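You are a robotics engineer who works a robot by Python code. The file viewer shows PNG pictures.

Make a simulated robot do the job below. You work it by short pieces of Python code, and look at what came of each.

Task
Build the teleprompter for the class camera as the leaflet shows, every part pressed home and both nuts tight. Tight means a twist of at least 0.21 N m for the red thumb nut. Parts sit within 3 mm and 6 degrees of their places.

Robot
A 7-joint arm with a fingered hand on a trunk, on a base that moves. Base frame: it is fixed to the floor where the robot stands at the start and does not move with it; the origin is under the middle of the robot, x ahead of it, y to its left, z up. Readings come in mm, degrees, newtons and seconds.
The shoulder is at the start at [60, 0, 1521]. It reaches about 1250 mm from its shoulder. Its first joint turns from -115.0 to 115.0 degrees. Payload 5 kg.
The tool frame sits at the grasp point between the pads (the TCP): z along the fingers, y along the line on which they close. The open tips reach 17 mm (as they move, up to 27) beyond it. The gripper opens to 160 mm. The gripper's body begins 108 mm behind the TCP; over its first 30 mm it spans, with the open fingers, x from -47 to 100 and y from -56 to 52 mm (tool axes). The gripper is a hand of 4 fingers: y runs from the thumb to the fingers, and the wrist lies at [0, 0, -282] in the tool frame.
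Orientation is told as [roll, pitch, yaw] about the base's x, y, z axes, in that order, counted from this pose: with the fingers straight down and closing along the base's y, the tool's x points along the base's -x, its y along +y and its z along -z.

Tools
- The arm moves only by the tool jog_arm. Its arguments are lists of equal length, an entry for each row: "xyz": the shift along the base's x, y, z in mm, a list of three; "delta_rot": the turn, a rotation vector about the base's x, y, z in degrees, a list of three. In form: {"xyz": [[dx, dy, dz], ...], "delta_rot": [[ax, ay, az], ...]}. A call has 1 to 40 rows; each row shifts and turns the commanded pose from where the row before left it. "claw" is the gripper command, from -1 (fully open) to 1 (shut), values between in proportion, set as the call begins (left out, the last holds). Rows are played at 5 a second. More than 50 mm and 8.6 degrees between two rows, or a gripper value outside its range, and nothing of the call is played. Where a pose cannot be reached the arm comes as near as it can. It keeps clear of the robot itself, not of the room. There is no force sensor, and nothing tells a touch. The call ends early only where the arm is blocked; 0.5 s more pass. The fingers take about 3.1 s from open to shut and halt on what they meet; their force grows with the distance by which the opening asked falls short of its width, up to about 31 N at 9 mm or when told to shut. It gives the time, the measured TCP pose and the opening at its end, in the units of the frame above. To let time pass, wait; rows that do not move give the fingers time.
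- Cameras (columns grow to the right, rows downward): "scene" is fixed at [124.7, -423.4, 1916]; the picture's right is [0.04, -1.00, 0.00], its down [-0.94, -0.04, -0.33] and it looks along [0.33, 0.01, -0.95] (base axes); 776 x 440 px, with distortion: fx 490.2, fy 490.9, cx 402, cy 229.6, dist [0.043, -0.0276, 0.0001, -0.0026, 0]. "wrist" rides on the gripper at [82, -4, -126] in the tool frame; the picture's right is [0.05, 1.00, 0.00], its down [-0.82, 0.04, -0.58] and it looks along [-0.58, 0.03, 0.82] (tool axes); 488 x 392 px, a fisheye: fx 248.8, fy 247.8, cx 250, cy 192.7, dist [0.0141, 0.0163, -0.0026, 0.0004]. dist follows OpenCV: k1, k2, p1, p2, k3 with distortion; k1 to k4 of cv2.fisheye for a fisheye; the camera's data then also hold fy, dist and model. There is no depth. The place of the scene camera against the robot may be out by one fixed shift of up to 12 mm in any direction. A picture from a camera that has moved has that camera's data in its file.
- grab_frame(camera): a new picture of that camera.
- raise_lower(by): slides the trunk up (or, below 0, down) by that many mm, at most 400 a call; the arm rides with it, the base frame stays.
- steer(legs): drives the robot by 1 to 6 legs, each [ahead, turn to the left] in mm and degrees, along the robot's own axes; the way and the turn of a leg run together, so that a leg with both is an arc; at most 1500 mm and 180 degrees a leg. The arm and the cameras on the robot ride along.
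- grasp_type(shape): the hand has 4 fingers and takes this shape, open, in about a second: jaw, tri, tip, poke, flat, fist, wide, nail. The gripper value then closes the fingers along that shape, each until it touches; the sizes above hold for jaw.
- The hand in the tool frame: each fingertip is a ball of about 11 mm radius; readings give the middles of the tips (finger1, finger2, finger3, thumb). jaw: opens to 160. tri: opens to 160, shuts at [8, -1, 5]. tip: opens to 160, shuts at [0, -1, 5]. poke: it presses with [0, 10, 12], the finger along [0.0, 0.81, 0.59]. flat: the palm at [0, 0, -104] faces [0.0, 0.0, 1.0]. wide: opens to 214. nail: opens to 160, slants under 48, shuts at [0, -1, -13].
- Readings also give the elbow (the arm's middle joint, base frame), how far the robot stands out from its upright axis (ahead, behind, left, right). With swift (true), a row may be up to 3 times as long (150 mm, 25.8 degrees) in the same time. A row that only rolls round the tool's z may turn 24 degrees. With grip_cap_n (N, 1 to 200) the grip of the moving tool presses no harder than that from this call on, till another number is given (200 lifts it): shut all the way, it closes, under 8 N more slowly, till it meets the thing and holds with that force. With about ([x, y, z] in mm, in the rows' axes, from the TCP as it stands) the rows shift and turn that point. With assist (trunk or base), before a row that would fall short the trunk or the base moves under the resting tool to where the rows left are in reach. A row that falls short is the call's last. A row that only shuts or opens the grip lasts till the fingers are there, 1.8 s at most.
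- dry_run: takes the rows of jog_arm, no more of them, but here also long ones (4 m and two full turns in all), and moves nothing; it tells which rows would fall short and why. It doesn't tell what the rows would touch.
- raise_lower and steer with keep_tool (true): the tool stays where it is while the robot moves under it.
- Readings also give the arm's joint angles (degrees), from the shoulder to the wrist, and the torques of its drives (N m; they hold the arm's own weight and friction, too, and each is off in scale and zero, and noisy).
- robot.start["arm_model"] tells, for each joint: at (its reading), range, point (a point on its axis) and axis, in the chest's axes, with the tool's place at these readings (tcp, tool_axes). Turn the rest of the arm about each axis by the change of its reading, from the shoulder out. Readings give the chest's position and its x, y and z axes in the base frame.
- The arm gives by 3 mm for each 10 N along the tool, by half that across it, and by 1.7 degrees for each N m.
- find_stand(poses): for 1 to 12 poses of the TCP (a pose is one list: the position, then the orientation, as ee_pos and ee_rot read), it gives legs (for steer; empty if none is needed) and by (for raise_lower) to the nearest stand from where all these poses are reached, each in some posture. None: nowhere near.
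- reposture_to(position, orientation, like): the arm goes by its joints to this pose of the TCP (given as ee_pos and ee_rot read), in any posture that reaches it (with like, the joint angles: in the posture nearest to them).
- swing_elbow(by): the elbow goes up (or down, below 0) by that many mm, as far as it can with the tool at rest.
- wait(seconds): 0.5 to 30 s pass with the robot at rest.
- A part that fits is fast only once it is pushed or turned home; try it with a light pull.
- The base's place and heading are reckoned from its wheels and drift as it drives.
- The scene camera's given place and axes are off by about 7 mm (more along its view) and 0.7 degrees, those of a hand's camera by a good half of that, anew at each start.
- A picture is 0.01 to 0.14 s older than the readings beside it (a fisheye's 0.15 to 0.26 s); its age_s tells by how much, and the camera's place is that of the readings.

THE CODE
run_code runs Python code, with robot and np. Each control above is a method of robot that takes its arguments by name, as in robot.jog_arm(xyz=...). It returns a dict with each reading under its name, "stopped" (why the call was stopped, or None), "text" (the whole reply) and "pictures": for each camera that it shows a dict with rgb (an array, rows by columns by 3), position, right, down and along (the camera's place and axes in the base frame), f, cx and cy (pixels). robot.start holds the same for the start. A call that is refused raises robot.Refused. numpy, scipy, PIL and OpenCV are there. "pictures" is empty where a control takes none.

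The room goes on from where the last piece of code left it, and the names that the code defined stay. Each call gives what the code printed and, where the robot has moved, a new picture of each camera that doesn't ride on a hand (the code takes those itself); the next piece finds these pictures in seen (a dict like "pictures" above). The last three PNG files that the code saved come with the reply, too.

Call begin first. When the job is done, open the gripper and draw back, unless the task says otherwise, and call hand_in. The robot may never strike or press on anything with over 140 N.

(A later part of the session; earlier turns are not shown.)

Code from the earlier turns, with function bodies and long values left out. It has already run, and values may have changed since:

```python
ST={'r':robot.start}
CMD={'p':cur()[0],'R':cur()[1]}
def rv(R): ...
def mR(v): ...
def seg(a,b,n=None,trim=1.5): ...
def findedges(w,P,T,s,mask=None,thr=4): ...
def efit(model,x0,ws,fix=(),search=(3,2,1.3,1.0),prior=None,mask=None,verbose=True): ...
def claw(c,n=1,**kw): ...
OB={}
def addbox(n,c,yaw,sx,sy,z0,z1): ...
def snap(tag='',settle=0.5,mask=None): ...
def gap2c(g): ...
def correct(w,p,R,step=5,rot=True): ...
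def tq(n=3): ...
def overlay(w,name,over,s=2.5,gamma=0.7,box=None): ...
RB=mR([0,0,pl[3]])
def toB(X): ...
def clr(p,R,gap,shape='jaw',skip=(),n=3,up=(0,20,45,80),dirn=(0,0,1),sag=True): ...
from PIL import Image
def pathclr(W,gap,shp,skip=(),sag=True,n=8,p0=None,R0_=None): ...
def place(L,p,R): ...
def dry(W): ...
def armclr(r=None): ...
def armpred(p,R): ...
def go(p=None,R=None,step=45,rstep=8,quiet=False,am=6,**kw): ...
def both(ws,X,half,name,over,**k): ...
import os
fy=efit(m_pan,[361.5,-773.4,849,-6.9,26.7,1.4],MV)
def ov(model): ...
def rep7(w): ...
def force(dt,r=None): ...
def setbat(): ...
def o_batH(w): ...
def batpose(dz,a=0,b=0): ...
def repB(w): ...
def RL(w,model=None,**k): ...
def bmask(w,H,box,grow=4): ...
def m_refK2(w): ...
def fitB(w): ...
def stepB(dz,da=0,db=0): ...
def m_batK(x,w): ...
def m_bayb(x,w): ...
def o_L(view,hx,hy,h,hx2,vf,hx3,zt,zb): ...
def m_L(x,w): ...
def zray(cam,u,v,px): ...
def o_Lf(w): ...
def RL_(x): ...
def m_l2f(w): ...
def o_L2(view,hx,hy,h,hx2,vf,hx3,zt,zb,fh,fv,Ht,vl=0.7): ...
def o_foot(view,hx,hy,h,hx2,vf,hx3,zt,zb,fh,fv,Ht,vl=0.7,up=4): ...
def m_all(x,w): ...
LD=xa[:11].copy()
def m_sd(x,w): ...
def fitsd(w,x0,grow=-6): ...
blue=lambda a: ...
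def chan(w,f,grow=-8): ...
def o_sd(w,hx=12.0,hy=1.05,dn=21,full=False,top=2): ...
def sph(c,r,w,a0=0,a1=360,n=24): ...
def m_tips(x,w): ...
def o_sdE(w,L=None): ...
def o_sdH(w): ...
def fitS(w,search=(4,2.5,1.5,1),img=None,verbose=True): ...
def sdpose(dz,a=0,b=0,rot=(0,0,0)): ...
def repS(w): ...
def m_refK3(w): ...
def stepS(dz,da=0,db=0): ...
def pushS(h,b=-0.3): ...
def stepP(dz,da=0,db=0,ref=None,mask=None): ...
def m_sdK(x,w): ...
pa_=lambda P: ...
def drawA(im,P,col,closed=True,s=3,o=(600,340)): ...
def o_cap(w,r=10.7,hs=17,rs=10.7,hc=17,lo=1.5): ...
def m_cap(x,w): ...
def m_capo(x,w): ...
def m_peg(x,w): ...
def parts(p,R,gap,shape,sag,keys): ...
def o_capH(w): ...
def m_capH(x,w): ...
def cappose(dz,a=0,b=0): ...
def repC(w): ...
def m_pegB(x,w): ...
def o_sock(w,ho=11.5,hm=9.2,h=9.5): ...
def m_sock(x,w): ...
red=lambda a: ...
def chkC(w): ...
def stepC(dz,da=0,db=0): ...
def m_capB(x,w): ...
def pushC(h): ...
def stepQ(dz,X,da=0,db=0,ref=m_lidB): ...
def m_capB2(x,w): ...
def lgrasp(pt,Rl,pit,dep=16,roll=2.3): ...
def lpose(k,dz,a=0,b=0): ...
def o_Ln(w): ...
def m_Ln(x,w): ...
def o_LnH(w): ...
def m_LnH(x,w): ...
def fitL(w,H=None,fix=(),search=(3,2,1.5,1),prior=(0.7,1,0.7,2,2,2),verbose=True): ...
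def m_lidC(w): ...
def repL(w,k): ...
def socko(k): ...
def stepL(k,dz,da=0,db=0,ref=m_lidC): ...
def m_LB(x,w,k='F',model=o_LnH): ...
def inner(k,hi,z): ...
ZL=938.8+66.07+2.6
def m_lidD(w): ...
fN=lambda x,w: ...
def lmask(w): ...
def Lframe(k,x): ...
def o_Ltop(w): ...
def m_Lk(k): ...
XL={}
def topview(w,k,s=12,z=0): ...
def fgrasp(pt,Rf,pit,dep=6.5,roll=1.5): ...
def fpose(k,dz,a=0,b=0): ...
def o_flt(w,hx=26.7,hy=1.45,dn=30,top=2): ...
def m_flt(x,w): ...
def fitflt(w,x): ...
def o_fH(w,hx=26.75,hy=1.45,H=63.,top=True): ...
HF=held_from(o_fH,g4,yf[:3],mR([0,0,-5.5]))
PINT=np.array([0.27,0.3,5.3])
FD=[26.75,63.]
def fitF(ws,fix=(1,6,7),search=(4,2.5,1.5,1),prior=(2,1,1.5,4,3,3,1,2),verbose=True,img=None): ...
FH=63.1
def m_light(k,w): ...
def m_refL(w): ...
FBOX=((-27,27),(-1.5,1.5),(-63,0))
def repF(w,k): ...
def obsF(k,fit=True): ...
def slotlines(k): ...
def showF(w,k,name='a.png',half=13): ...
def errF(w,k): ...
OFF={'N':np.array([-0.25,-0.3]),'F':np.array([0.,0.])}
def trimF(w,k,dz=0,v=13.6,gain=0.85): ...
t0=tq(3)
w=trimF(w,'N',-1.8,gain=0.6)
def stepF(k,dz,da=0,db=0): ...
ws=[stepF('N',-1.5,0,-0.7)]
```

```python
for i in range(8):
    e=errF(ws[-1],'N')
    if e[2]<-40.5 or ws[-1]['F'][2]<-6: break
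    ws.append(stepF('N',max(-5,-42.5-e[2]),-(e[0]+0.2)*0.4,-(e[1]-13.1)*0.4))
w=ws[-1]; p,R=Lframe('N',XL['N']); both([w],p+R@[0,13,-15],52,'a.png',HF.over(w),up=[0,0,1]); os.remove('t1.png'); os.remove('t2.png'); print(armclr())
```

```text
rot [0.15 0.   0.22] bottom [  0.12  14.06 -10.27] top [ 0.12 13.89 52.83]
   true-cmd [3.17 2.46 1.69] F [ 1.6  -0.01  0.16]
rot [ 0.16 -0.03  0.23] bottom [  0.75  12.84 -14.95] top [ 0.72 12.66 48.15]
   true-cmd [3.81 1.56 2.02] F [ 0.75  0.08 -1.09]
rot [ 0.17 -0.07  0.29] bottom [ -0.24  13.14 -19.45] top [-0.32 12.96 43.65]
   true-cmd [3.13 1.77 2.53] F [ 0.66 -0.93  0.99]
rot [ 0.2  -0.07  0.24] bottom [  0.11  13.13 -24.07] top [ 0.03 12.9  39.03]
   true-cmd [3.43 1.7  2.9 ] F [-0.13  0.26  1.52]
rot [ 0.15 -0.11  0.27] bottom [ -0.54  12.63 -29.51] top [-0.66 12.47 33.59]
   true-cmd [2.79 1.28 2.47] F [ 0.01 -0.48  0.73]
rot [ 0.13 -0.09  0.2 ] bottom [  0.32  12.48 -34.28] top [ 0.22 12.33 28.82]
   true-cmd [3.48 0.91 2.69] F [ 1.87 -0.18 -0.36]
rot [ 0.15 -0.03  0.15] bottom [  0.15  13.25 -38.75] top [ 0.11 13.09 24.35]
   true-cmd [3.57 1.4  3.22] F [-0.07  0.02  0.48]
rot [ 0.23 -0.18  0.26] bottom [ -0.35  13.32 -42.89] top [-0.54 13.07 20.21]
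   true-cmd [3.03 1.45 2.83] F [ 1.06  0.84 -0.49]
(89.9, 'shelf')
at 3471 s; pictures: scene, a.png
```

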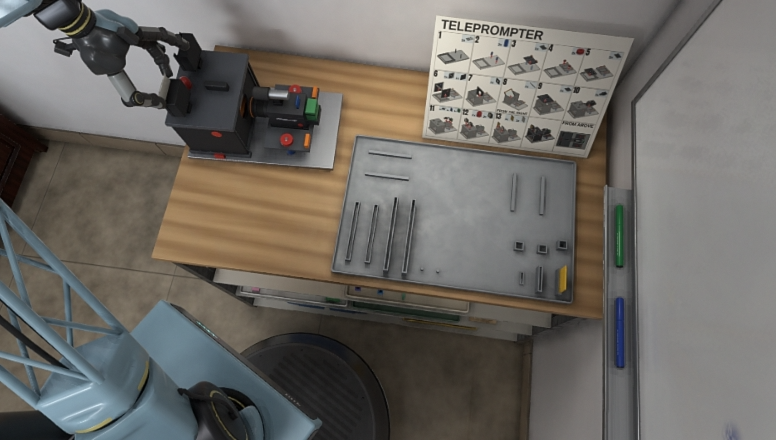

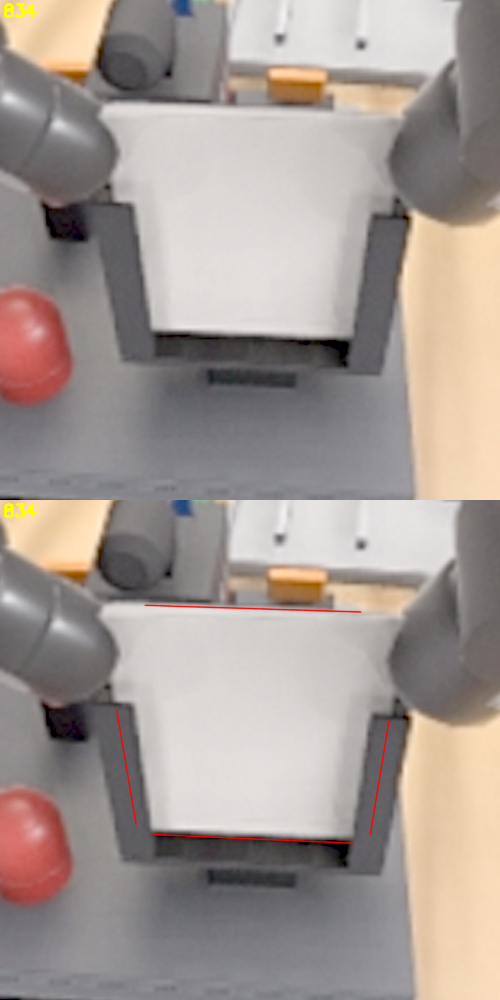

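```python
import inspect
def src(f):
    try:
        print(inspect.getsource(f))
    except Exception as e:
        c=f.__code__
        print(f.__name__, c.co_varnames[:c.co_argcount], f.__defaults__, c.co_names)
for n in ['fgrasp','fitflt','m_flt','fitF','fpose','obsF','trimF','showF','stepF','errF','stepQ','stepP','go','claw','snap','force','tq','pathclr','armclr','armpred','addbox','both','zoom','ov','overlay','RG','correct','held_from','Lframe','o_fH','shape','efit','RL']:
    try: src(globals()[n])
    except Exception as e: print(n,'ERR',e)
```

```text
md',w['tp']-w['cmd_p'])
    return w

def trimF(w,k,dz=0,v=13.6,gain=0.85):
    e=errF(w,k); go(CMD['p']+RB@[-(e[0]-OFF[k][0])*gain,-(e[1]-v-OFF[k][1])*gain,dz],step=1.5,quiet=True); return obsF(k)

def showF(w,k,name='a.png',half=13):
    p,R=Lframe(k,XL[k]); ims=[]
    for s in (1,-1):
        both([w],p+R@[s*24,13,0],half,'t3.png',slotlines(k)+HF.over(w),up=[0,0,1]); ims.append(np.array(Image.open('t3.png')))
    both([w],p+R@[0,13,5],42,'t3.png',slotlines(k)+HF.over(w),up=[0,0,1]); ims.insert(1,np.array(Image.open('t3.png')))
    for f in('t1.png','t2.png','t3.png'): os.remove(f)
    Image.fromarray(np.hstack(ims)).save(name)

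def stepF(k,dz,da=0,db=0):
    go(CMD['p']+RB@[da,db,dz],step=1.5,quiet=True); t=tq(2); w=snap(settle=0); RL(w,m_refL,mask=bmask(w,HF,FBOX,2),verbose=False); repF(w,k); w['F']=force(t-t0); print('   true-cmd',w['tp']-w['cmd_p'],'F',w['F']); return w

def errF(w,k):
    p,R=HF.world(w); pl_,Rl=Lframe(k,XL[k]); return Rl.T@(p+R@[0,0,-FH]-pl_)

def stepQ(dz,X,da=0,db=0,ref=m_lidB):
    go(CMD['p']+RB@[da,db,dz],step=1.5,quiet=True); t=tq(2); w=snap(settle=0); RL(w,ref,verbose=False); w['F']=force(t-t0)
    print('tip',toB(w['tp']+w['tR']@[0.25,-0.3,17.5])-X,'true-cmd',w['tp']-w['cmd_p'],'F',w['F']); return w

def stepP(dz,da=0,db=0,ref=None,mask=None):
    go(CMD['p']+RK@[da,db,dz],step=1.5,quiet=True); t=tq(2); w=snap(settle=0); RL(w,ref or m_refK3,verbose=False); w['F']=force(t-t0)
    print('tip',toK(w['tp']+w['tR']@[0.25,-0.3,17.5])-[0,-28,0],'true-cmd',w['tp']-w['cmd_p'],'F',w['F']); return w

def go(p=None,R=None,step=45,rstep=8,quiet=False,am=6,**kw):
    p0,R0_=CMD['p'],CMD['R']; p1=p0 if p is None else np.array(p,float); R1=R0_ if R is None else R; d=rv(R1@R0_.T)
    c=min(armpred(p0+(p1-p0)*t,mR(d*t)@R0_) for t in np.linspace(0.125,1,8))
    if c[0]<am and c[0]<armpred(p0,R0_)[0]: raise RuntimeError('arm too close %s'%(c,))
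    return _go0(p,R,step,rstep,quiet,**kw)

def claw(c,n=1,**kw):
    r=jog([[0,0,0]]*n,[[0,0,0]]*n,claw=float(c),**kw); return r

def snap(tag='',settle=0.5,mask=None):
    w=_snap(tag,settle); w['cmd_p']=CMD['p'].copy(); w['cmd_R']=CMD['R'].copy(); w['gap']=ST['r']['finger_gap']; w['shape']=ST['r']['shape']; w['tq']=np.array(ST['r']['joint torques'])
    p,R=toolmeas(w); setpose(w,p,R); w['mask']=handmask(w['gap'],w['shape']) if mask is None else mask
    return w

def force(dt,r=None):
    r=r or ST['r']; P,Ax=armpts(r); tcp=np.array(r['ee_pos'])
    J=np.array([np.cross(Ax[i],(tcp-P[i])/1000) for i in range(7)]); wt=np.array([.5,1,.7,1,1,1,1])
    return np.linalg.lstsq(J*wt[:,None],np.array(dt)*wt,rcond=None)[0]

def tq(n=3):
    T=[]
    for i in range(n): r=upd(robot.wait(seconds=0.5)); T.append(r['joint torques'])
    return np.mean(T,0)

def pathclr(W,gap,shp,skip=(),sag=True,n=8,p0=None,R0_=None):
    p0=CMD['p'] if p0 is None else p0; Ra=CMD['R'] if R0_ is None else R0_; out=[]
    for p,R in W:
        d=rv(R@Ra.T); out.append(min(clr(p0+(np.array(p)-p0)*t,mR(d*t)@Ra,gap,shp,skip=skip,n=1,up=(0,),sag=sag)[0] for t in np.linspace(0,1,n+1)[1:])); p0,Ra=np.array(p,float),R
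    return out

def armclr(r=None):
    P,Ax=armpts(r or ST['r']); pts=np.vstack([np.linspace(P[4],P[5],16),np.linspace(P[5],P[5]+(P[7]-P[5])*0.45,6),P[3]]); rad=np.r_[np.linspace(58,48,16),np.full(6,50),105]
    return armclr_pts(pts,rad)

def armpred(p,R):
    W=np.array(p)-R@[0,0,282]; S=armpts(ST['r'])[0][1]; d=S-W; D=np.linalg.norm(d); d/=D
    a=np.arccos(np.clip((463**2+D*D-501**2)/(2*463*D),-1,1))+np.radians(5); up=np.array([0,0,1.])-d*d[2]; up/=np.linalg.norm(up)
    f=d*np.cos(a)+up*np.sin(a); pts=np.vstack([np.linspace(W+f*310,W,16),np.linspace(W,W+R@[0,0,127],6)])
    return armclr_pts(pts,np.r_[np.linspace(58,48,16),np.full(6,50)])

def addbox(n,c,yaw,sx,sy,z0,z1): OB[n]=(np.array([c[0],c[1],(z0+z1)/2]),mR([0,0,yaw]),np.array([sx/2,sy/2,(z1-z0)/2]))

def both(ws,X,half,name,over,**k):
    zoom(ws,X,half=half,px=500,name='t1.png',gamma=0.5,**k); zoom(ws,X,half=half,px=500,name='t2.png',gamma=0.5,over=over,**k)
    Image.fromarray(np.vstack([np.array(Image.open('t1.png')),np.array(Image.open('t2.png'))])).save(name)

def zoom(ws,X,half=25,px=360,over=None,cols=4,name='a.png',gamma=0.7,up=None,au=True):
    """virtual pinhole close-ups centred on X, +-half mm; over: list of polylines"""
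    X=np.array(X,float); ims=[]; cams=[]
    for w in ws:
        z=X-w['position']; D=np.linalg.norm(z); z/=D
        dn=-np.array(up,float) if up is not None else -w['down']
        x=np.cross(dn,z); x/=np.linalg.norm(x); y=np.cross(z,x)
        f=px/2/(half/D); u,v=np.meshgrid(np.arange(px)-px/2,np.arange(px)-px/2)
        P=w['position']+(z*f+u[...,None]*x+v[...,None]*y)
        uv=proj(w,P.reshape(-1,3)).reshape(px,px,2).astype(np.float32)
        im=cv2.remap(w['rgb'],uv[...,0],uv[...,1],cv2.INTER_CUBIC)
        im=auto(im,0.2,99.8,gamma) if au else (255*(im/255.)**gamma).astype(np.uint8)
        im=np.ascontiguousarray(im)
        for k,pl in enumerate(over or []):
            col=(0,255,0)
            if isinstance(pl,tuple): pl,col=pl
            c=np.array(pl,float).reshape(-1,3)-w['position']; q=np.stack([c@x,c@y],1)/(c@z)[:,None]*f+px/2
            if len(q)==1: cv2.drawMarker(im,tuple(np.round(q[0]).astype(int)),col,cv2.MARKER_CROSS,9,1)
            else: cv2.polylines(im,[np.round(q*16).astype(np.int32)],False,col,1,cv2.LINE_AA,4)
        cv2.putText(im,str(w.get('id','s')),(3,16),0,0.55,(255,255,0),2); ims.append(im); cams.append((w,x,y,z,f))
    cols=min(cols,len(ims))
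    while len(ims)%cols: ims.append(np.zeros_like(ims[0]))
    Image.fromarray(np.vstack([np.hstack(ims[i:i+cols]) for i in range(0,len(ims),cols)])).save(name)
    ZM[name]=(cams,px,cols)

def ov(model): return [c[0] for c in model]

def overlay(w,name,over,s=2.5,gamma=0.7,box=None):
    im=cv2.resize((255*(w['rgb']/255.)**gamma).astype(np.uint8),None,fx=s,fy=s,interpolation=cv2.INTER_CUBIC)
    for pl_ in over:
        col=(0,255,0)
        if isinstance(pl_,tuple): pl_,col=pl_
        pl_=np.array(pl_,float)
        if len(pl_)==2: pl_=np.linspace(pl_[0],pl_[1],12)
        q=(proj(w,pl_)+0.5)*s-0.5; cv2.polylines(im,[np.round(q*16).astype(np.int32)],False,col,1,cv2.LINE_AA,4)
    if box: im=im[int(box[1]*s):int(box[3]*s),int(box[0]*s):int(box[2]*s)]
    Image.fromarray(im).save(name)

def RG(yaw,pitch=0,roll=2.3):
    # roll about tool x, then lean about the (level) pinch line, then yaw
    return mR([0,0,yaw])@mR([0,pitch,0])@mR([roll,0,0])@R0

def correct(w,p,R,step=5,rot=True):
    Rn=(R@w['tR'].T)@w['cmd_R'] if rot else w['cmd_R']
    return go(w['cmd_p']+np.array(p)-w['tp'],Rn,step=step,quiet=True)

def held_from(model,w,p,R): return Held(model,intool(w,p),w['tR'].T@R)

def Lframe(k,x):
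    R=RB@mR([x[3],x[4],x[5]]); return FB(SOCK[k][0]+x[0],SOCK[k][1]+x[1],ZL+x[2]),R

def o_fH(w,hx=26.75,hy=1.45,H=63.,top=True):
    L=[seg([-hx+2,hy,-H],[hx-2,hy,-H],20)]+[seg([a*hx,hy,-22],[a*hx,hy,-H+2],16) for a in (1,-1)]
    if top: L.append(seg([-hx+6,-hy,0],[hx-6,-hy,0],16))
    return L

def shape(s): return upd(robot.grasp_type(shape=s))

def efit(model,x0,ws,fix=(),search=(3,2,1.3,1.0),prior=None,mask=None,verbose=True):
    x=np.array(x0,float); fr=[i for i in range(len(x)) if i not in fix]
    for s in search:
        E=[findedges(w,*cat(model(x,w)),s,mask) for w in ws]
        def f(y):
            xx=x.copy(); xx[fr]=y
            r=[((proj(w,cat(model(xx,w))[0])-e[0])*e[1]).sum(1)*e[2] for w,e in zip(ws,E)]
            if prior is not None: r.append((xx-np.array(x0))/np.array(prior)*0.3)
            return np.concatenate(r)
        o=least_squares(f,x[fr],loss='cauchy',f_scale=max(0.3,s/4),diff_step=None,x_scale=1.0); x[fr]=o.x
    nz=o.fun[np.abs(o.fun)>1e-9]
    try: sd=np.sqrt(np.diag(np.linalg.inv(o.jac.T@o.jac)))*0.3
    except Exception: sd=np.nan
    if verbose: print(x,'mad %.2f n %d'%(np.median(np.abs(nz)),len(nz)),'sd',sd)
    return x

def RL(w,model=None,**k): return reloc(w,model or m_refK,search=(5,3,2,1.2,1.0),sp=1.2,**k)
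at 3471 s; pictures: none, as the robot has not moved
```

```python
claw(gap2c(66),3,grip_cap_n=200); print(ST['r']['finger_gap'])
w=snap(); RL(w,m_refL,mask=bmask(w,HF,FBOX,2),verbose=False)
p,R=Lframe('N',XL['N'])
def flines(k,top):
    p,R=Lframe(k,XL[k]); F=lambda P:np.array(P,float)@R.T+p
    return [F([[-26.8,v,0],[-26.8,v,top],[26.8,v,top],[26.8,v,0]]) for v in (11.8,14.7)]
both([w],p+R@[0,13,5],45,'a.png',slotlines('N')+flines('N',14.3),up=[0,0,1])
for f in('t1.png','t2.png'): os.remove(f)
overlay(w,'b.png',[],s=2)
```

```text
65.8
at 3473 s; pictures: scene, a.png, b.png
```

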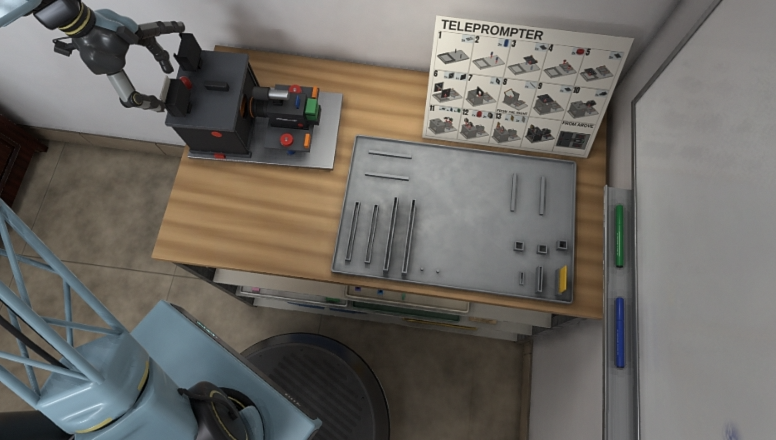

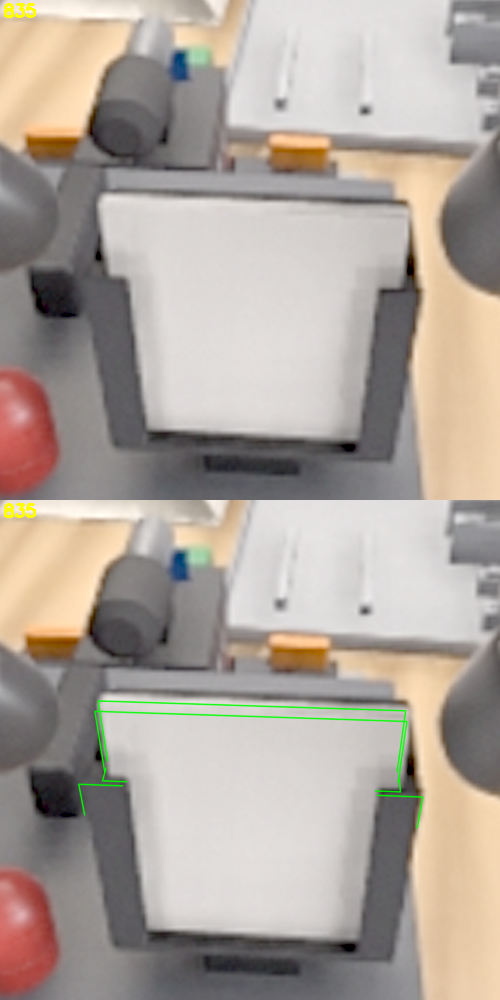

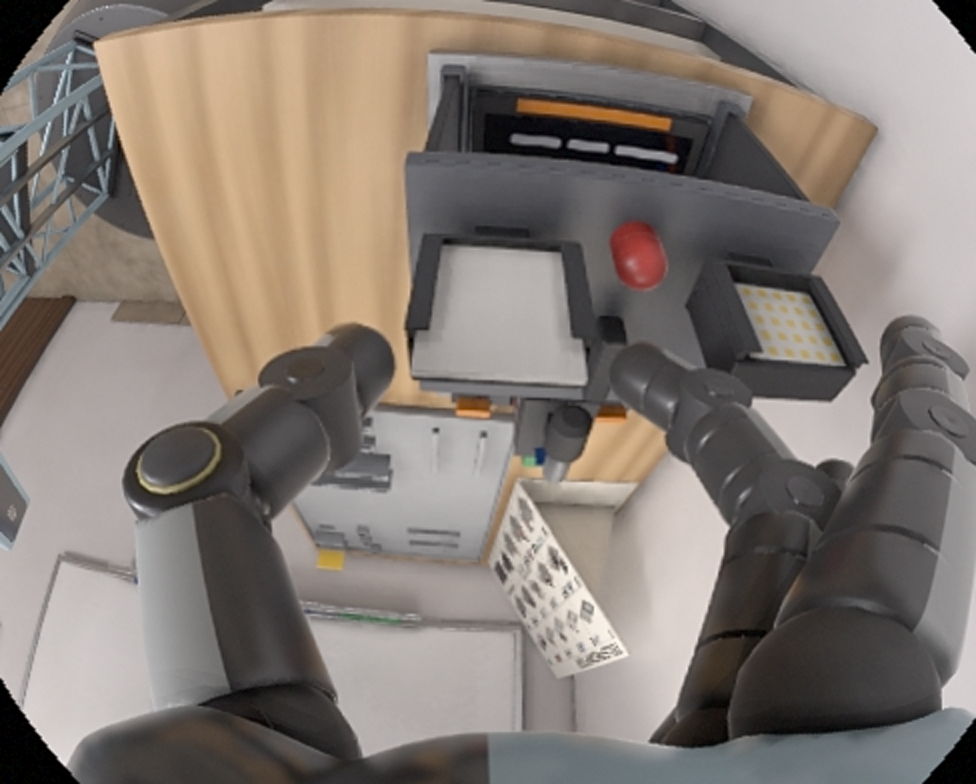

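```python
def m_inst(k):
    def mod(x,w_):
        p,R=Lframe(k,XL[k]); R2=R@mR([0,x[3],0]); top=p+R@[x[0],13.2+x[1],x[2]]
        L=[seg([-20,1.45,-FH],[20,1.45,-FH],20), seg([-22,-1.45,0],[22,-1.45,0],20)]+[seg([a*26.8,1.45,-2],[a*26.8,1.45,-11],8) for a in(1,-1)]
        return place(L,top,R2)
    return mod
x=efit(m_inst('N'),[0,0,15,0],[w],search=(3,2,1.2,1),prior=(1,0.5,10,2)); 
xN0=x.copy()
print(pathclr([(CMD['p']+[0,0,35],CMD['R'])],66,'tip',skip=('lightN',)))
go(CMD['p']+[0,0,35],step=7,quiet=True); print(armclr())
w=snap(); RL(w,m_refL,verbose=False); x=efit(m_inst('N'),x,[w],search=(3,2,1.2,1),prior=(1,0.5,10,2))
both([w],p+R@[0,13,-15],48,'a.png',ov(m_inst('N')(x,w)),up=[0,0,1])
for f in('t1.png','t2.png'): os.remove(f)
```

```text
[-0.69 -0.4  15.24 -0.7 ] mad 0.16 n 60 sd [0.1  0.23 0.21 0.31]
[(12.3, 'lightF')]
(64.3, 'shelf')
[-0.78 -0.32 15.34 -1.14] mad 0.13 n 60 sd [0.1  0.22 0.29 0.39]
at 3475 s; pictures: scene, a.png
```

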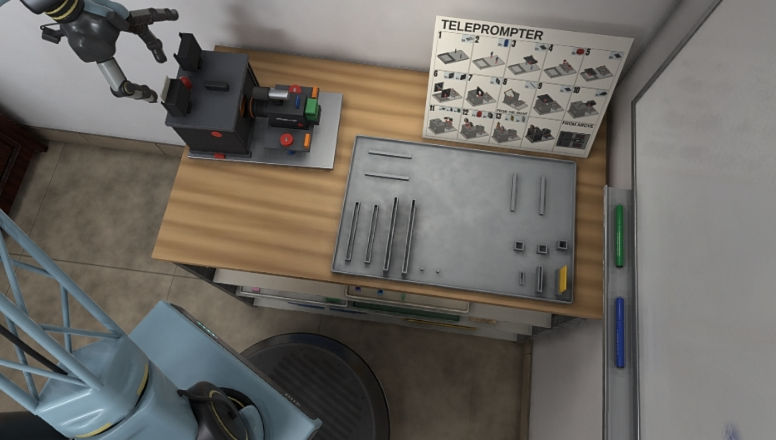

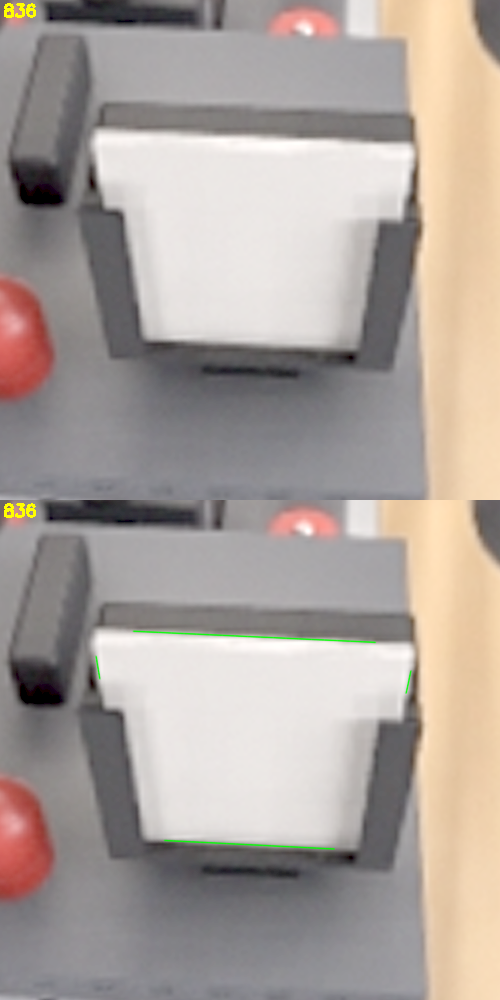

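```python
claw(1.0,3,grip_cap_n=200); print(ST['r']['fingertips'],ST['r']['finger_gap'])
w=snap(); RL(w,m_refL,verbose=False)
def ftop(k,x):
    p,R=Lframe(k,XL[k]); return p+R@[x[0],13.2+x[1],x[2]]
XT=ftop('N',x); print(XT,toB(XT))
def balls(w): return [w['tp']+w['tR']@np.array(ST['r']['fingertips'][i]) for i in (1,3)]
for b in balls(w): print(RB.T@(b-XT))
print(w['tR'].T@RB[:,0], armclr())
```

```text
[[29.3, 116.3, -8.2], [0.2, 9.9, 6.2], [-30.4, 115.2, -7.1], [0.1, -7.1, 3.2]] 0.0
[ 703.79   88.23 1022.48] [ -57.34  145.92 1022.48]
[11.42 -0.52 30.38]
[-5.62 -0.07 33.07]
[-0.02  1.    0.02] (63.7, 'shelf')
at 3479 s; pictures: scene
```

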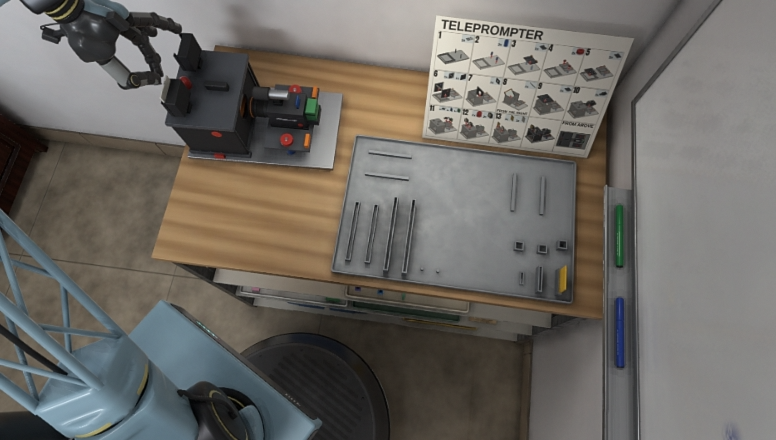

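```python
print(pathclr([(CMD['p']+RB@[-8,0.5,-26],CMD['R'])],0,'tip',skip=('lightN',)))
go(CMD['p']+RB@[-8,0.5,-14],step=5,quiet=True)
t0=tq(3)
def stepT(k,dz,da=0,db=0,fit=True):
    go(CMD['p']+RB@[da,db,dz],step=1.5,quiet=True); t=tq(2); w=snap(settle=0); RL(w,m_refL,verbose=False); w['F']=force(t-t0)
    print('balls',[RB.T@(b-XT)-[0,0,11] for b in balls(w)],'true-cmd',w['tp']-w['cmd_p'],'F',w['F'],'arm',armclr()); return w
w=stepT('N',-2); w=stepT('N',-3)
p,R=Lframe('N',XL['N'])
both([w],p+R@[0,13,-10],48,'a.png',ov(m_inst('N')(x,w)),up=[0,0,1])
for f in('t1.png','t2.png'): os.remove(f)
```

```text
[(14.4, 'lightF')]
balls [array([3.  , 0.87, 3.67]), array([-14.04,   1.31,   6.36])] true-cmd [3.86 1.7  2.95] F [-0.64  0.31 -0.38] arm (80.2, 'shelf')
balls [array([2.91, 0.12, 0.79]), array([-14.14,   0.56,   3.48])] true-cmd [3.72 0.95 3.07] F [ 0.06 -0.53  0.05] arm (81.9, 'shelf')
at 3485 s; pictures: scene, a.png
```

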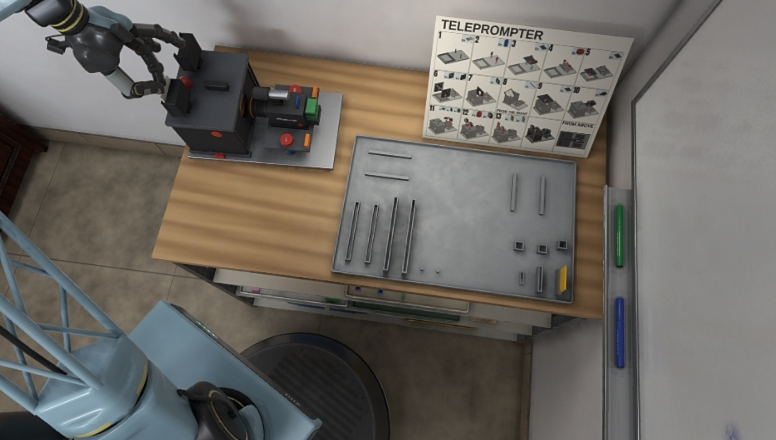

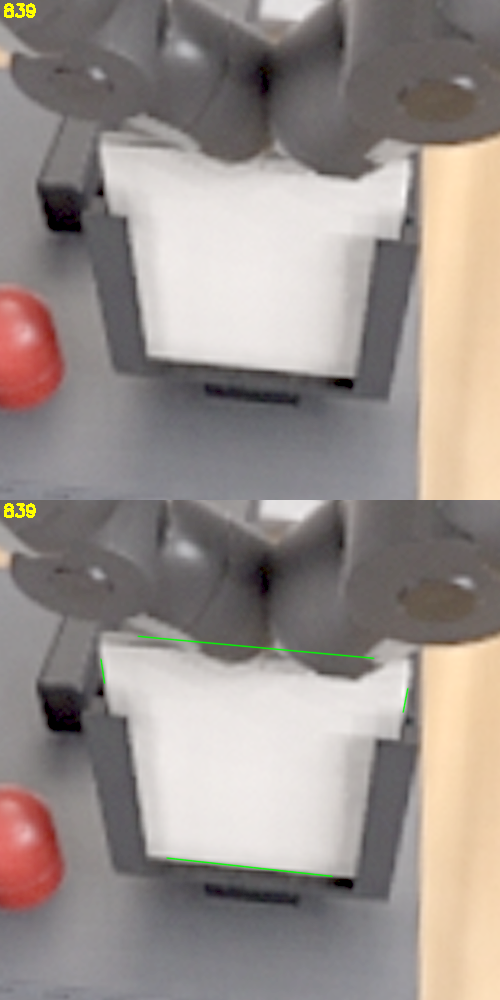

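```python
def m_bot(k):
    def mod(x,w_):
        p,R=Lframe(k,XL[k]); top=p+R@[0,12.85,x[0]]
        return place([seg([-20,1.45,-FH],[20,1.45,-FH],20)],top,R@mR([0,x[1],0]))
    return mod
print(efit(m_bot('N'),[15,0],[w],search=(2,1.2,1),verbose=False))
for i in range(6):
    w=stepT('N',-2); print('   top by lower edge',efit(m_bot('N'),[15,0],[w],search=(2,1.2,1),verbose=False))
    if w['F'][2]<-18 or np.linalg.norm(w['F'][:2])>9: break
both([w],p+R@[0,13,-10],48,'a.png',ov(m_inst('N')(x,w)),up=[0,0,1])
for f in('t1.png','t2.png'): os.remove(f)
```

```text
[15.2  -0.44]
balls [array([3.13, 0.99, 0.51]), array([-13.92,   1.44,   3.21])] true-cmd [4.   1.82 4.8 ] F [-1.21 -0.71 -4.74] arm (81.7, 'shelf')
   top by lower edge [15.21 -0.82]
balls [array([3.11, 0.49, 0.27]), array([-13.93,   0.93,   2.98])] true-cmd [3.96 1.32 6.57] F [ 1.04 -1.05 -9.36] arm (80.9, 'shelf')
   top by lower edge [15.21 -0.72]
balls [array([2.86, 1.4 , 0.14]), array([-14.18,   1.84,   2.86])] true-cmd [3.76 2.24 8.44] F [  1.85  -0.5  -13.21] arm (81.4, 'shelf')
   top by lower edge [15.08 -1.22]
balls [array([ 2.74,  0.93, -0.23]), array([-14.3 ,   1.39,   2.47])] true-cmd [ 3.61  1.79 10.05] F [ -1.07  -2.39 -16.58] arm (81.1, 'shelf')
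   top by lower edge [14.86 -1.28]
balls [array([ 2.59,  0.94, -0.26]), array([-14.45,   1.4 ,   2.43])] true-cmd [ 3.46  1.81 12.03] F [ -3.61  -2.35 -19.87] arm (81.9, 'shelf')
   top by lower edge [14.86 -1.4 ]
at 3493 s; pictures: scene, a.png
```

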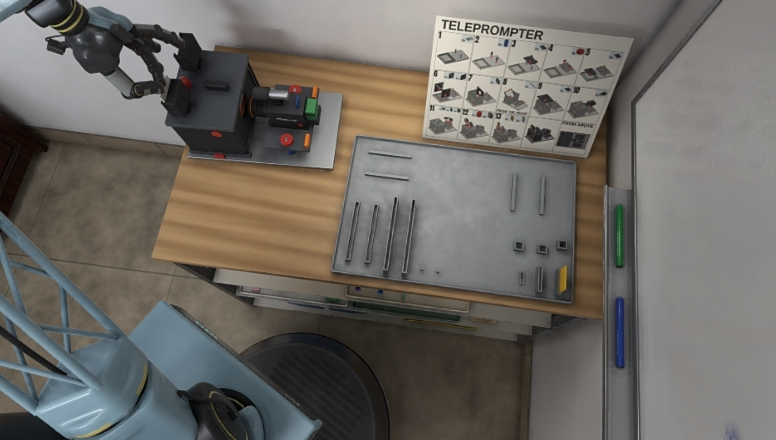

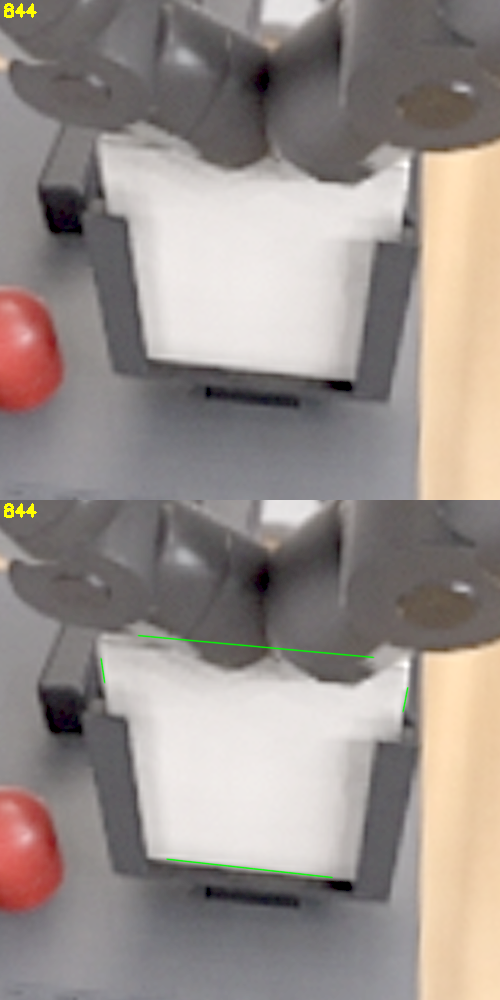

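```python
go(CMD['p']+[0,0,12],step=3,quiet=True); go(CMD['p']+[0,0,25],step=8,quiet=True); print(armclr())
claw(gap2c(64),3)
w=snap(); RL(w,m_refL,verbose=False); x=efit(m_inst('N'),x,[w],search=(3,2,1.2,1),prior=(1,0.5,10,2)); xN1=x.copy()
both([w],p+R@[0,13,-15],48,'a.png',ov(m_inst('N')(x,w)),up=[0,0,1])
for f in('t1.png','t2.png'): os.remove(f)
addbox('fltN',ftop('N',x),-3.39,54,3,ZL-48,ZL+15.3)
print(OB['yellow'],OB['yhold'],OB['whold'],OB['ledge'])
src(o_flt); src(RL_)
print(ST['r']['text'])
```

```text
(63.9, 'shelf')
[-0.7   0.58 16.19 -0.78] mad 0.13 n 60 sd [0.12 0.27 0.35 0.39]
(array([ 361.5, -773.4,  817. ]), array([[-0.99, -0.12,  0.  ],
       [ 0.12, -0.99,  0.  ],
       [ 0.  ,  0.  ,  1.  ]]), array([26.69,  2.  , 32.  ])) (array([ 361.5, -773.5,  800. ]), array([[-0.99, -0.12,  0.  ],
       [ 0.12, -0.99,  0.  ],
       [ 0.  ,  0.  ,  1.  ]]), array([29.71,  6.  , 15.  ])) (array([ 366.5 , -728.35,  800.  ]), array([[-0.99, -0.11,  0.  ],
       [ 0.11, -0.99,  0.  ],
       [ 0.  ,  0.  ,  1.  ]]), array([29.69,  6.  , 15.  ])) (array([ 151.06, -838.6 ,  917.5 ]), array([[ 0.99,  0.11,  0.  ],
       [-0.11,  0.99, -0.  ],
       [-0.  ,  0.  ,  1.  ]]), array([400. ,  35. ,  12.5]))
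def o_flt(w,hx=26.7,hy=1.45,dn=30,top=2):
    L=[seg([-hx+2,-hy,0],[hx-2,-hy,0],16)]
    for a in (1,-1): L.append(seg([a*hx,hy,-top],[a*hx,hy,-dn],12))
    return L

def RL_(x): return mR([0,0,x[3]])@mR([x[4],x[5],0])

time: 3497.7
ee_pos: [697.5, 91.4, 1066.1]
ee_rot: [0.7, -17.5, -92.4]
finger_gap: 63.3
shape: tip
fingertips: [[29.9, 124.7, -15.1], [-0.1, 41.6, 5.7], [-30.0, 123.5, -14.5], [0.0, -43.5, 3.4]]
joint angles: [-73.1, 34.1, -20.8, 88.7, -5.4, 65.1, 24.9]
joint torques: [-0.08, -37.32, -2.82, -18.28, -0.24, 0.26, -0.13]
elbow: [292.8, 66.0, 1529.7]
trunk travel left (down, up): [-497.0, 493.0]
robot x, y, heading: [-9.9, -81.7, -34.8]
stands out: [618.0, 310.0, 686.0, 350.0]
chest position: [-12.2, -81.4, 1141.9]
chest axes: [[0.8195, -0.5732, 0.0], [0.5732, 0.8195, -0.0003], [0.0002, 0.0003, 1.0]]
at 3498 s; pictures: scene, a.png
```

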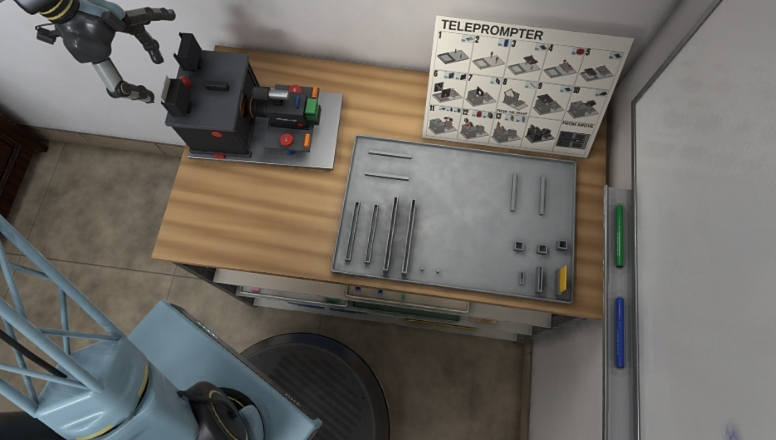

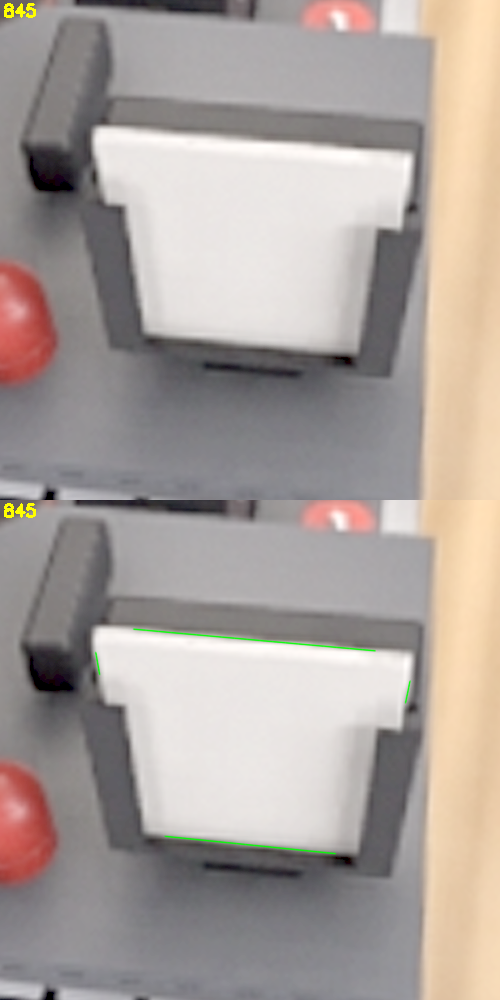

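```python
Rf=mR([0,0,-6.3]); pt=np.array([362.5,-775.5,849.0])
for pit in (-24,-28,-32):
    pg,Rg=fgrasp(pt,Rf,pit)
    print(pit,pg,clr(pg,Rg,64,'tip',skip=('yellow',),n=4),clr(pg,Rg,50,'tip',skip=('yellow',),n=4,up=(0,20,40,60,80)))
    # at far light
    pF,RF=fpose('F',4); pe,Re=fgrasp(pF,RF,pit); pF2,_=fpose('F',-43); pe2,_=fgrasp(pF2,RF,pit)
    print('   entry',pe,armpred(pe,Re),clr(pe2,Re,64,'tip',skip=('lightF',),n=3))
pg,Rg=fgrasp(pt,Rf,-29)
W=[(np.array([600,40,1100.]),CMD['R']),(np.array([480,-300,1080.]),Rg),(np.array([380,-680,980.]),Rg),(pg+[0,15,50],Rg),(pg,Rg)]
print(dry(W)); print(pathclr(W,64,'tip',skip=('yellow',)))
```

```text
-24 [ 362.27 -773.6   847.35] [(13.3, 'ledge'), (18.9, 'yhold'), (21.0, 'light2h'), (29.4, 'mhold')] [(13.2, 'ledge'), (16.6, 'yhold'), (21.0, 'light2h'), (29.4, 'mhold')]
   entry [ 817.66   83.43 1072.35] (21.6, 'shelf') [(24.4, 'fltN'), (28.5, 'lightN'), (43.0, 'capB')]
-28 [ 362.31 -773.27  847.21] [(14.4, 'ledge'), (18.9, 'yhold'), (19.2, 'light2h'), (27.4, 'mhold')] [(14.4, 'ledge'), (16.7, 'yhold'), (19.2, 'light2h'), (27.4, 'mhold')]
   entry [ 817.68   83.76 1072.21] (36.2, 'shelf') [(24.4, 'fltN'), (28.3, 'lightN'), (43.0, 'capB')]
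-32 [ 362.34 -772.95  847.04] [(15.7, 'ledge'), (17.5, 'light2h'), (19.0, 'yhold'), (25.3, 'mhold')] [(15.7, 'ledge'), (16.7, 'yhold'), (17.5, 'light2h'), (25.3, 'mhold')]
   entry [ 817.71   84.08 1072.04] (50.8, 'shelf') [(24.4, 'fltN'), (28.1, 'lightN'), (43.0, 'capB')]
every row is in reach
fingertips at the last pose, as now bent (base frame): [[493.0, -750.0, 852.0], [407.0, -779.0, 846.0], [487.0, -802.0, 881.0], [321.0, -771.0, 846.0]]
[(30.4, 'fltN'), (79.8, 'lightN'), (124.9, 'ledge'), (29.6, 'ledge'), (18.8, 'light2h')]
at 3498 s; pictures: scene
```

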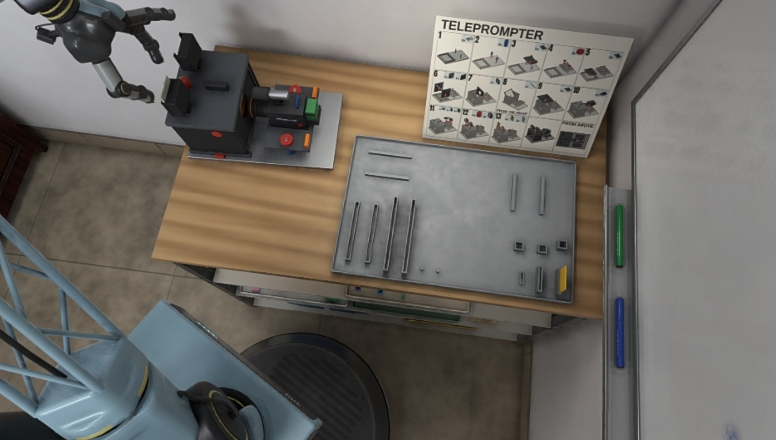

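```python
PIT=-30
pg,Rg=fgrasp(pt,Rf,PIT)
W=[(np.array([600,40,1100.]),CMD['R']),(np.array([480,-300,1080.]),Rg),(np.array([380,-680,980.]),Rg),(pg+[0,15,50],Rg)]
for p_,R_ in W:
    r=go(p_,R_,step=35,quiet=True); print(ST['r']['stopped'],ST['r']['ee_pos'],armclr())
w=snap(); print(w['tp']-w['cmd_p'],rv(w['tR']@w['cmd_R'].T))
xy=np.array([362.5,-775.5,849.46,-6.3,0,0,26.8,0]); print(len(fy))
overlay(w,'b.png',ov(place(o_flt(w,26.8,1.45),xy[:3],RL_(xy))),s=2)
```

```text
None [603.8, 39.7, 1103.2] (117.8, 'shelf')
None [481.9, -300.8, 1084.8] (207.1, 'shelf')
None [385.0, -680.3, 984.1] (234.4, 'rwall')
None [365.2, -759.4, 900.2] (154.6, 'rwall')
[2.26 0.7  3.53] [ 0.25 -0.03  0.64]
6
at 3506 s; pictures: scene, b.png
```

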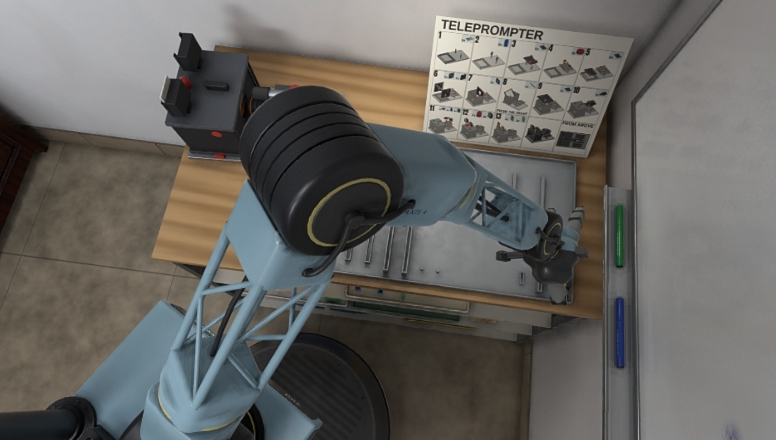

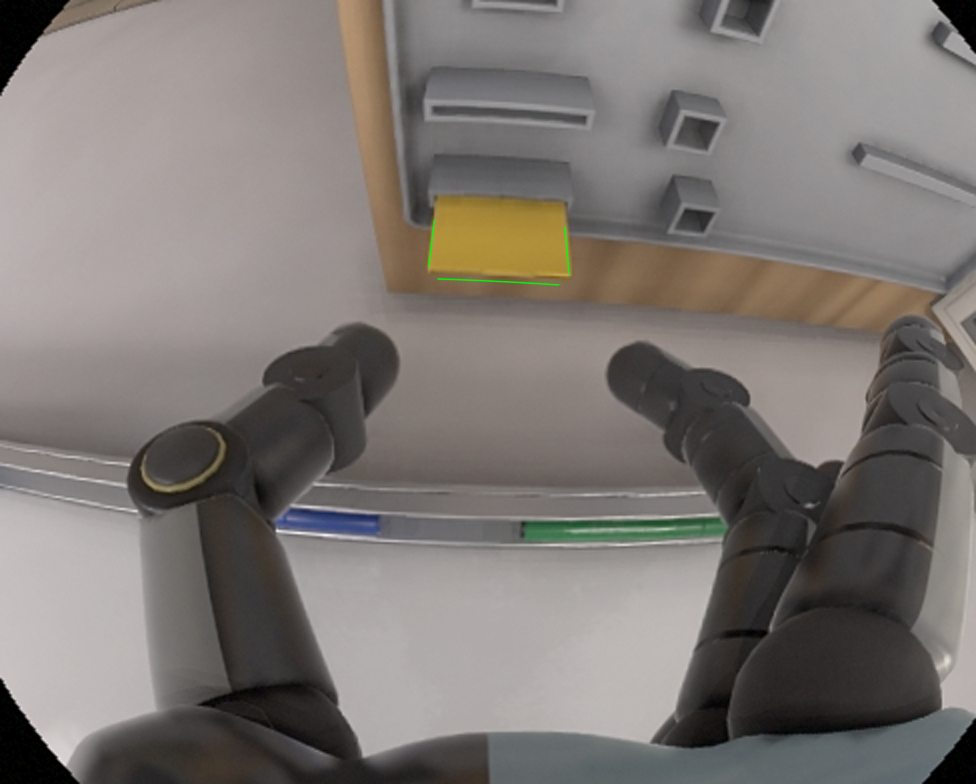

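```python
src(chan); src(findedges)
wy1=w
def Y(w): 
    r=w['rgb'].astype(np.float32); return (r[...,0]+r[...,1])/2-r[...,2]*0.9
x1,y1=fitflt(w,xy)
go(pg+[0,4,22]-(w['tp']-w['cmd_p']),step=10,quiet=True)
w=snap(); wy2=w; x2,y2=fitflt(w,x1); print(y1,y2)
both([wy1,wy2],x2[:3]-[0,0,12],42,'a.png',ov(m_flt(x2,w)),up=[0,0,1])
for f in('t1.png','t2.png'): os.remove(f)
```

```text
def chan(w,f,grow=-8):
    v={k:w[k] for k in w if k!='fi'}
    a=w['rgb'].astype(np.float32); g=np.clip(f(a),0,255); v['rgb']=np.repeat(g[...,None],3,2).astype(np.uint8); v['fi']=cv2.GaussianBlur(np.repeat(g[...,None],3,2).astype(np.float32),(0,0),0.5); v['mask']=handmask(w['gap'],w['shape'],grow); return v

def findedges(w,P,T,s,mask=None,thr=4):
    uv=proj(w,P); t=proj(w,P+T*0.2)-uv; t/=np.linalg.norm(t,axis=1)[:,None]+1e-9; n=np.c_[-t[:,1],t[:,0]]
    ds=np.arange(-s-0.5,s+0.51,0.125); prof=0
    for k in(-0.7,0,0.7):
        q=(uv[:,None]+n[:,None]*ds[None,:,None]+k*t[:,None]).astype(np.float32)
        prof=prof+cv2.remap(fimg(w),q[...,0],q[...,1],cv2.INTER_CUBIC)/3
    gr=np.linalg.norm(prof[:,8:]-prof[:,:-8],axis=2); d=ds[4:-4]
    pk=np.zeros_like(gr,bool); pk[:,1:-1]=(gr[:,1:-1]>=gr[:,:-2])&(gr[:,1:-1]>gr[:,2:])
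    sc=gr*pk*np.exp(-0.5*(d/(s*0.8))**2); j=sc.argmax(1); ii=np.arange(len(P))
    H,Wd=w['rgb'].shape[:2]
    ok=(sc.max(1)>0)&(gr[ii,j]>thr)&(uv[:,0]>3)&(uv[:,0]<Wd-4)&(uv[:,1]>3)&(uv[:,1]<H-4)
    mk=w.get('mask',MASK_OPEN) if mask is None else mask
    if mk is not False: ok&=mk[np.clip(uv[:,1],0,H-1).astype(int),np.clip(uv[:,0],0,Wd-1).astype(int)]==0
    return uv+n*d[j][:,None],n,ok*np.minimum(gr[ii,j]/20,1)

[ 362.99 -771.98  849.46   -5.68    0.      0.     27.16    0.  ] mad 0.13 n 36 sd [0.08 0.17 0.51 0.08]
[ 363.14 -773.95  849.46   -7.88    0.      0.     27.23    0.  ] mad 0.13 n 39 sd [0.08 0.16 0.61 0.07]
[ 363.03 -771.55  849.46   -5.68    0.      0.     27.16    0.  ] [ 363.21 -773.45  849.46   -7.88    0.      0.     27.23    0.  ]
at 3509 s; pictures: scene, a.png
```

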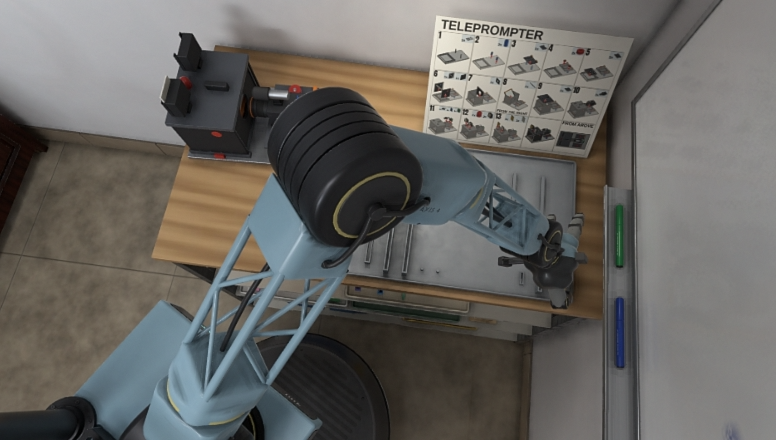

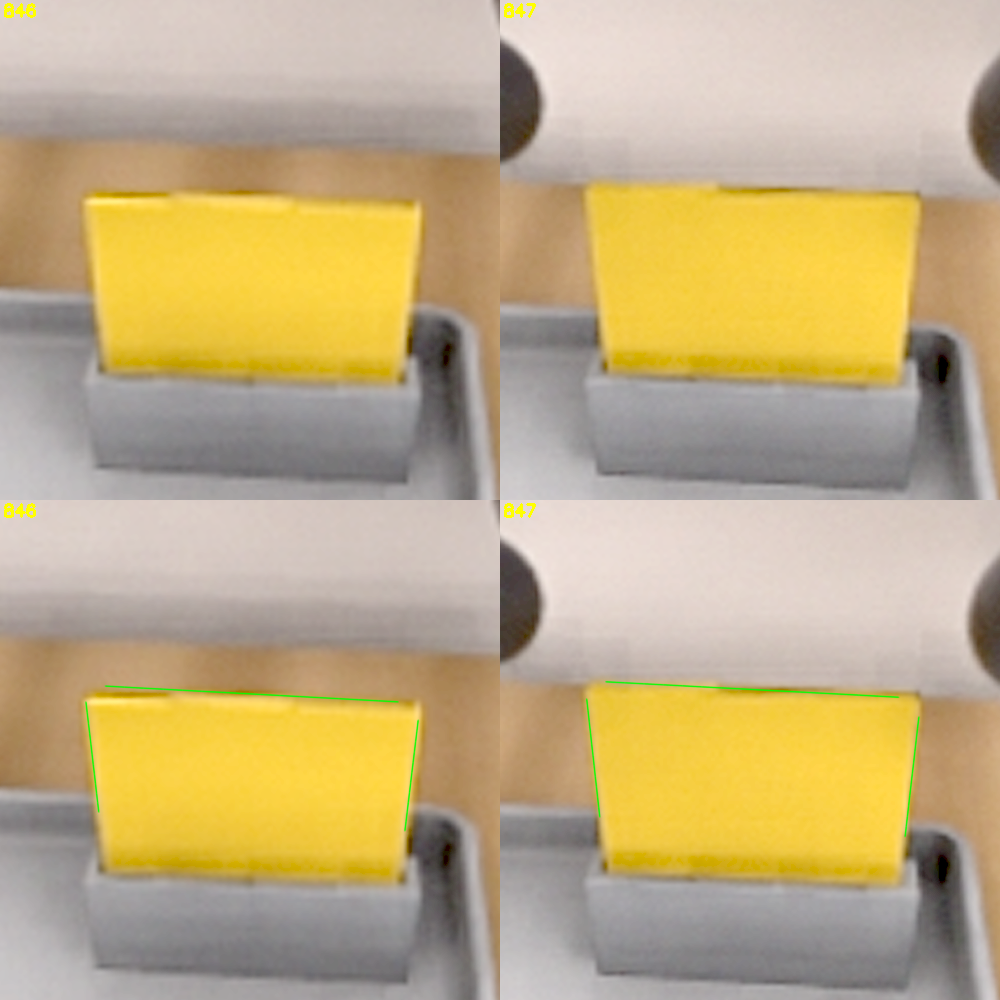

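```python
pt=np.array([363.2,-773.0,849.46]); Rf=mR([0,0,-6.4]); pg,Rg=fgrasp(pt,Rf,PIT,dep=7.0)
correct(w,pg+[0,0,8],Rg,step=5); w=snap(); x3,y3=fitflt(w,x2)
correct(w,pg,Rg,step=3); w=snap(); wy3=w; x4,y4=fitflt(w,x3); print(y3,y4)
print('balls',[Rf.T@(b-x4[:3]) for b in balls(w)])
both([w],x4[:3]-[0,0,12],50,'a.png',ov(m_flt(x4,w)),up=[0,0,1])
for f in('t1.png','t2.png'): os.remove(f)
print(PINT,FD)
```

```text
[ 362.41 -774.67  849.46   -6.69    0.      0.     27.3     0.  ] mad 0.13 n 40 sd [0.08 0.14 0.5  0.07]
[ 362.77 -774.37  849.46   -7.45    0.      0.     27.28    0.  ] mad 0.13 n 40 sd [0.09 0.18 0.65 0.08]
[ 362.48 -774.07  849.46   -6.69    0.      0.     27.3     0.  ] [ 362.85 -773.8   849.46   -7.45    0.      0.     27.28    0.  ]
balls [array([41.45,  2.84, -6.66]), array([-43.68,   3.42,  -6.65])]
[0.27 0.3  5.3 ] [26.75, 63.0]
at 3512 s; pictures: scene, a.png
```

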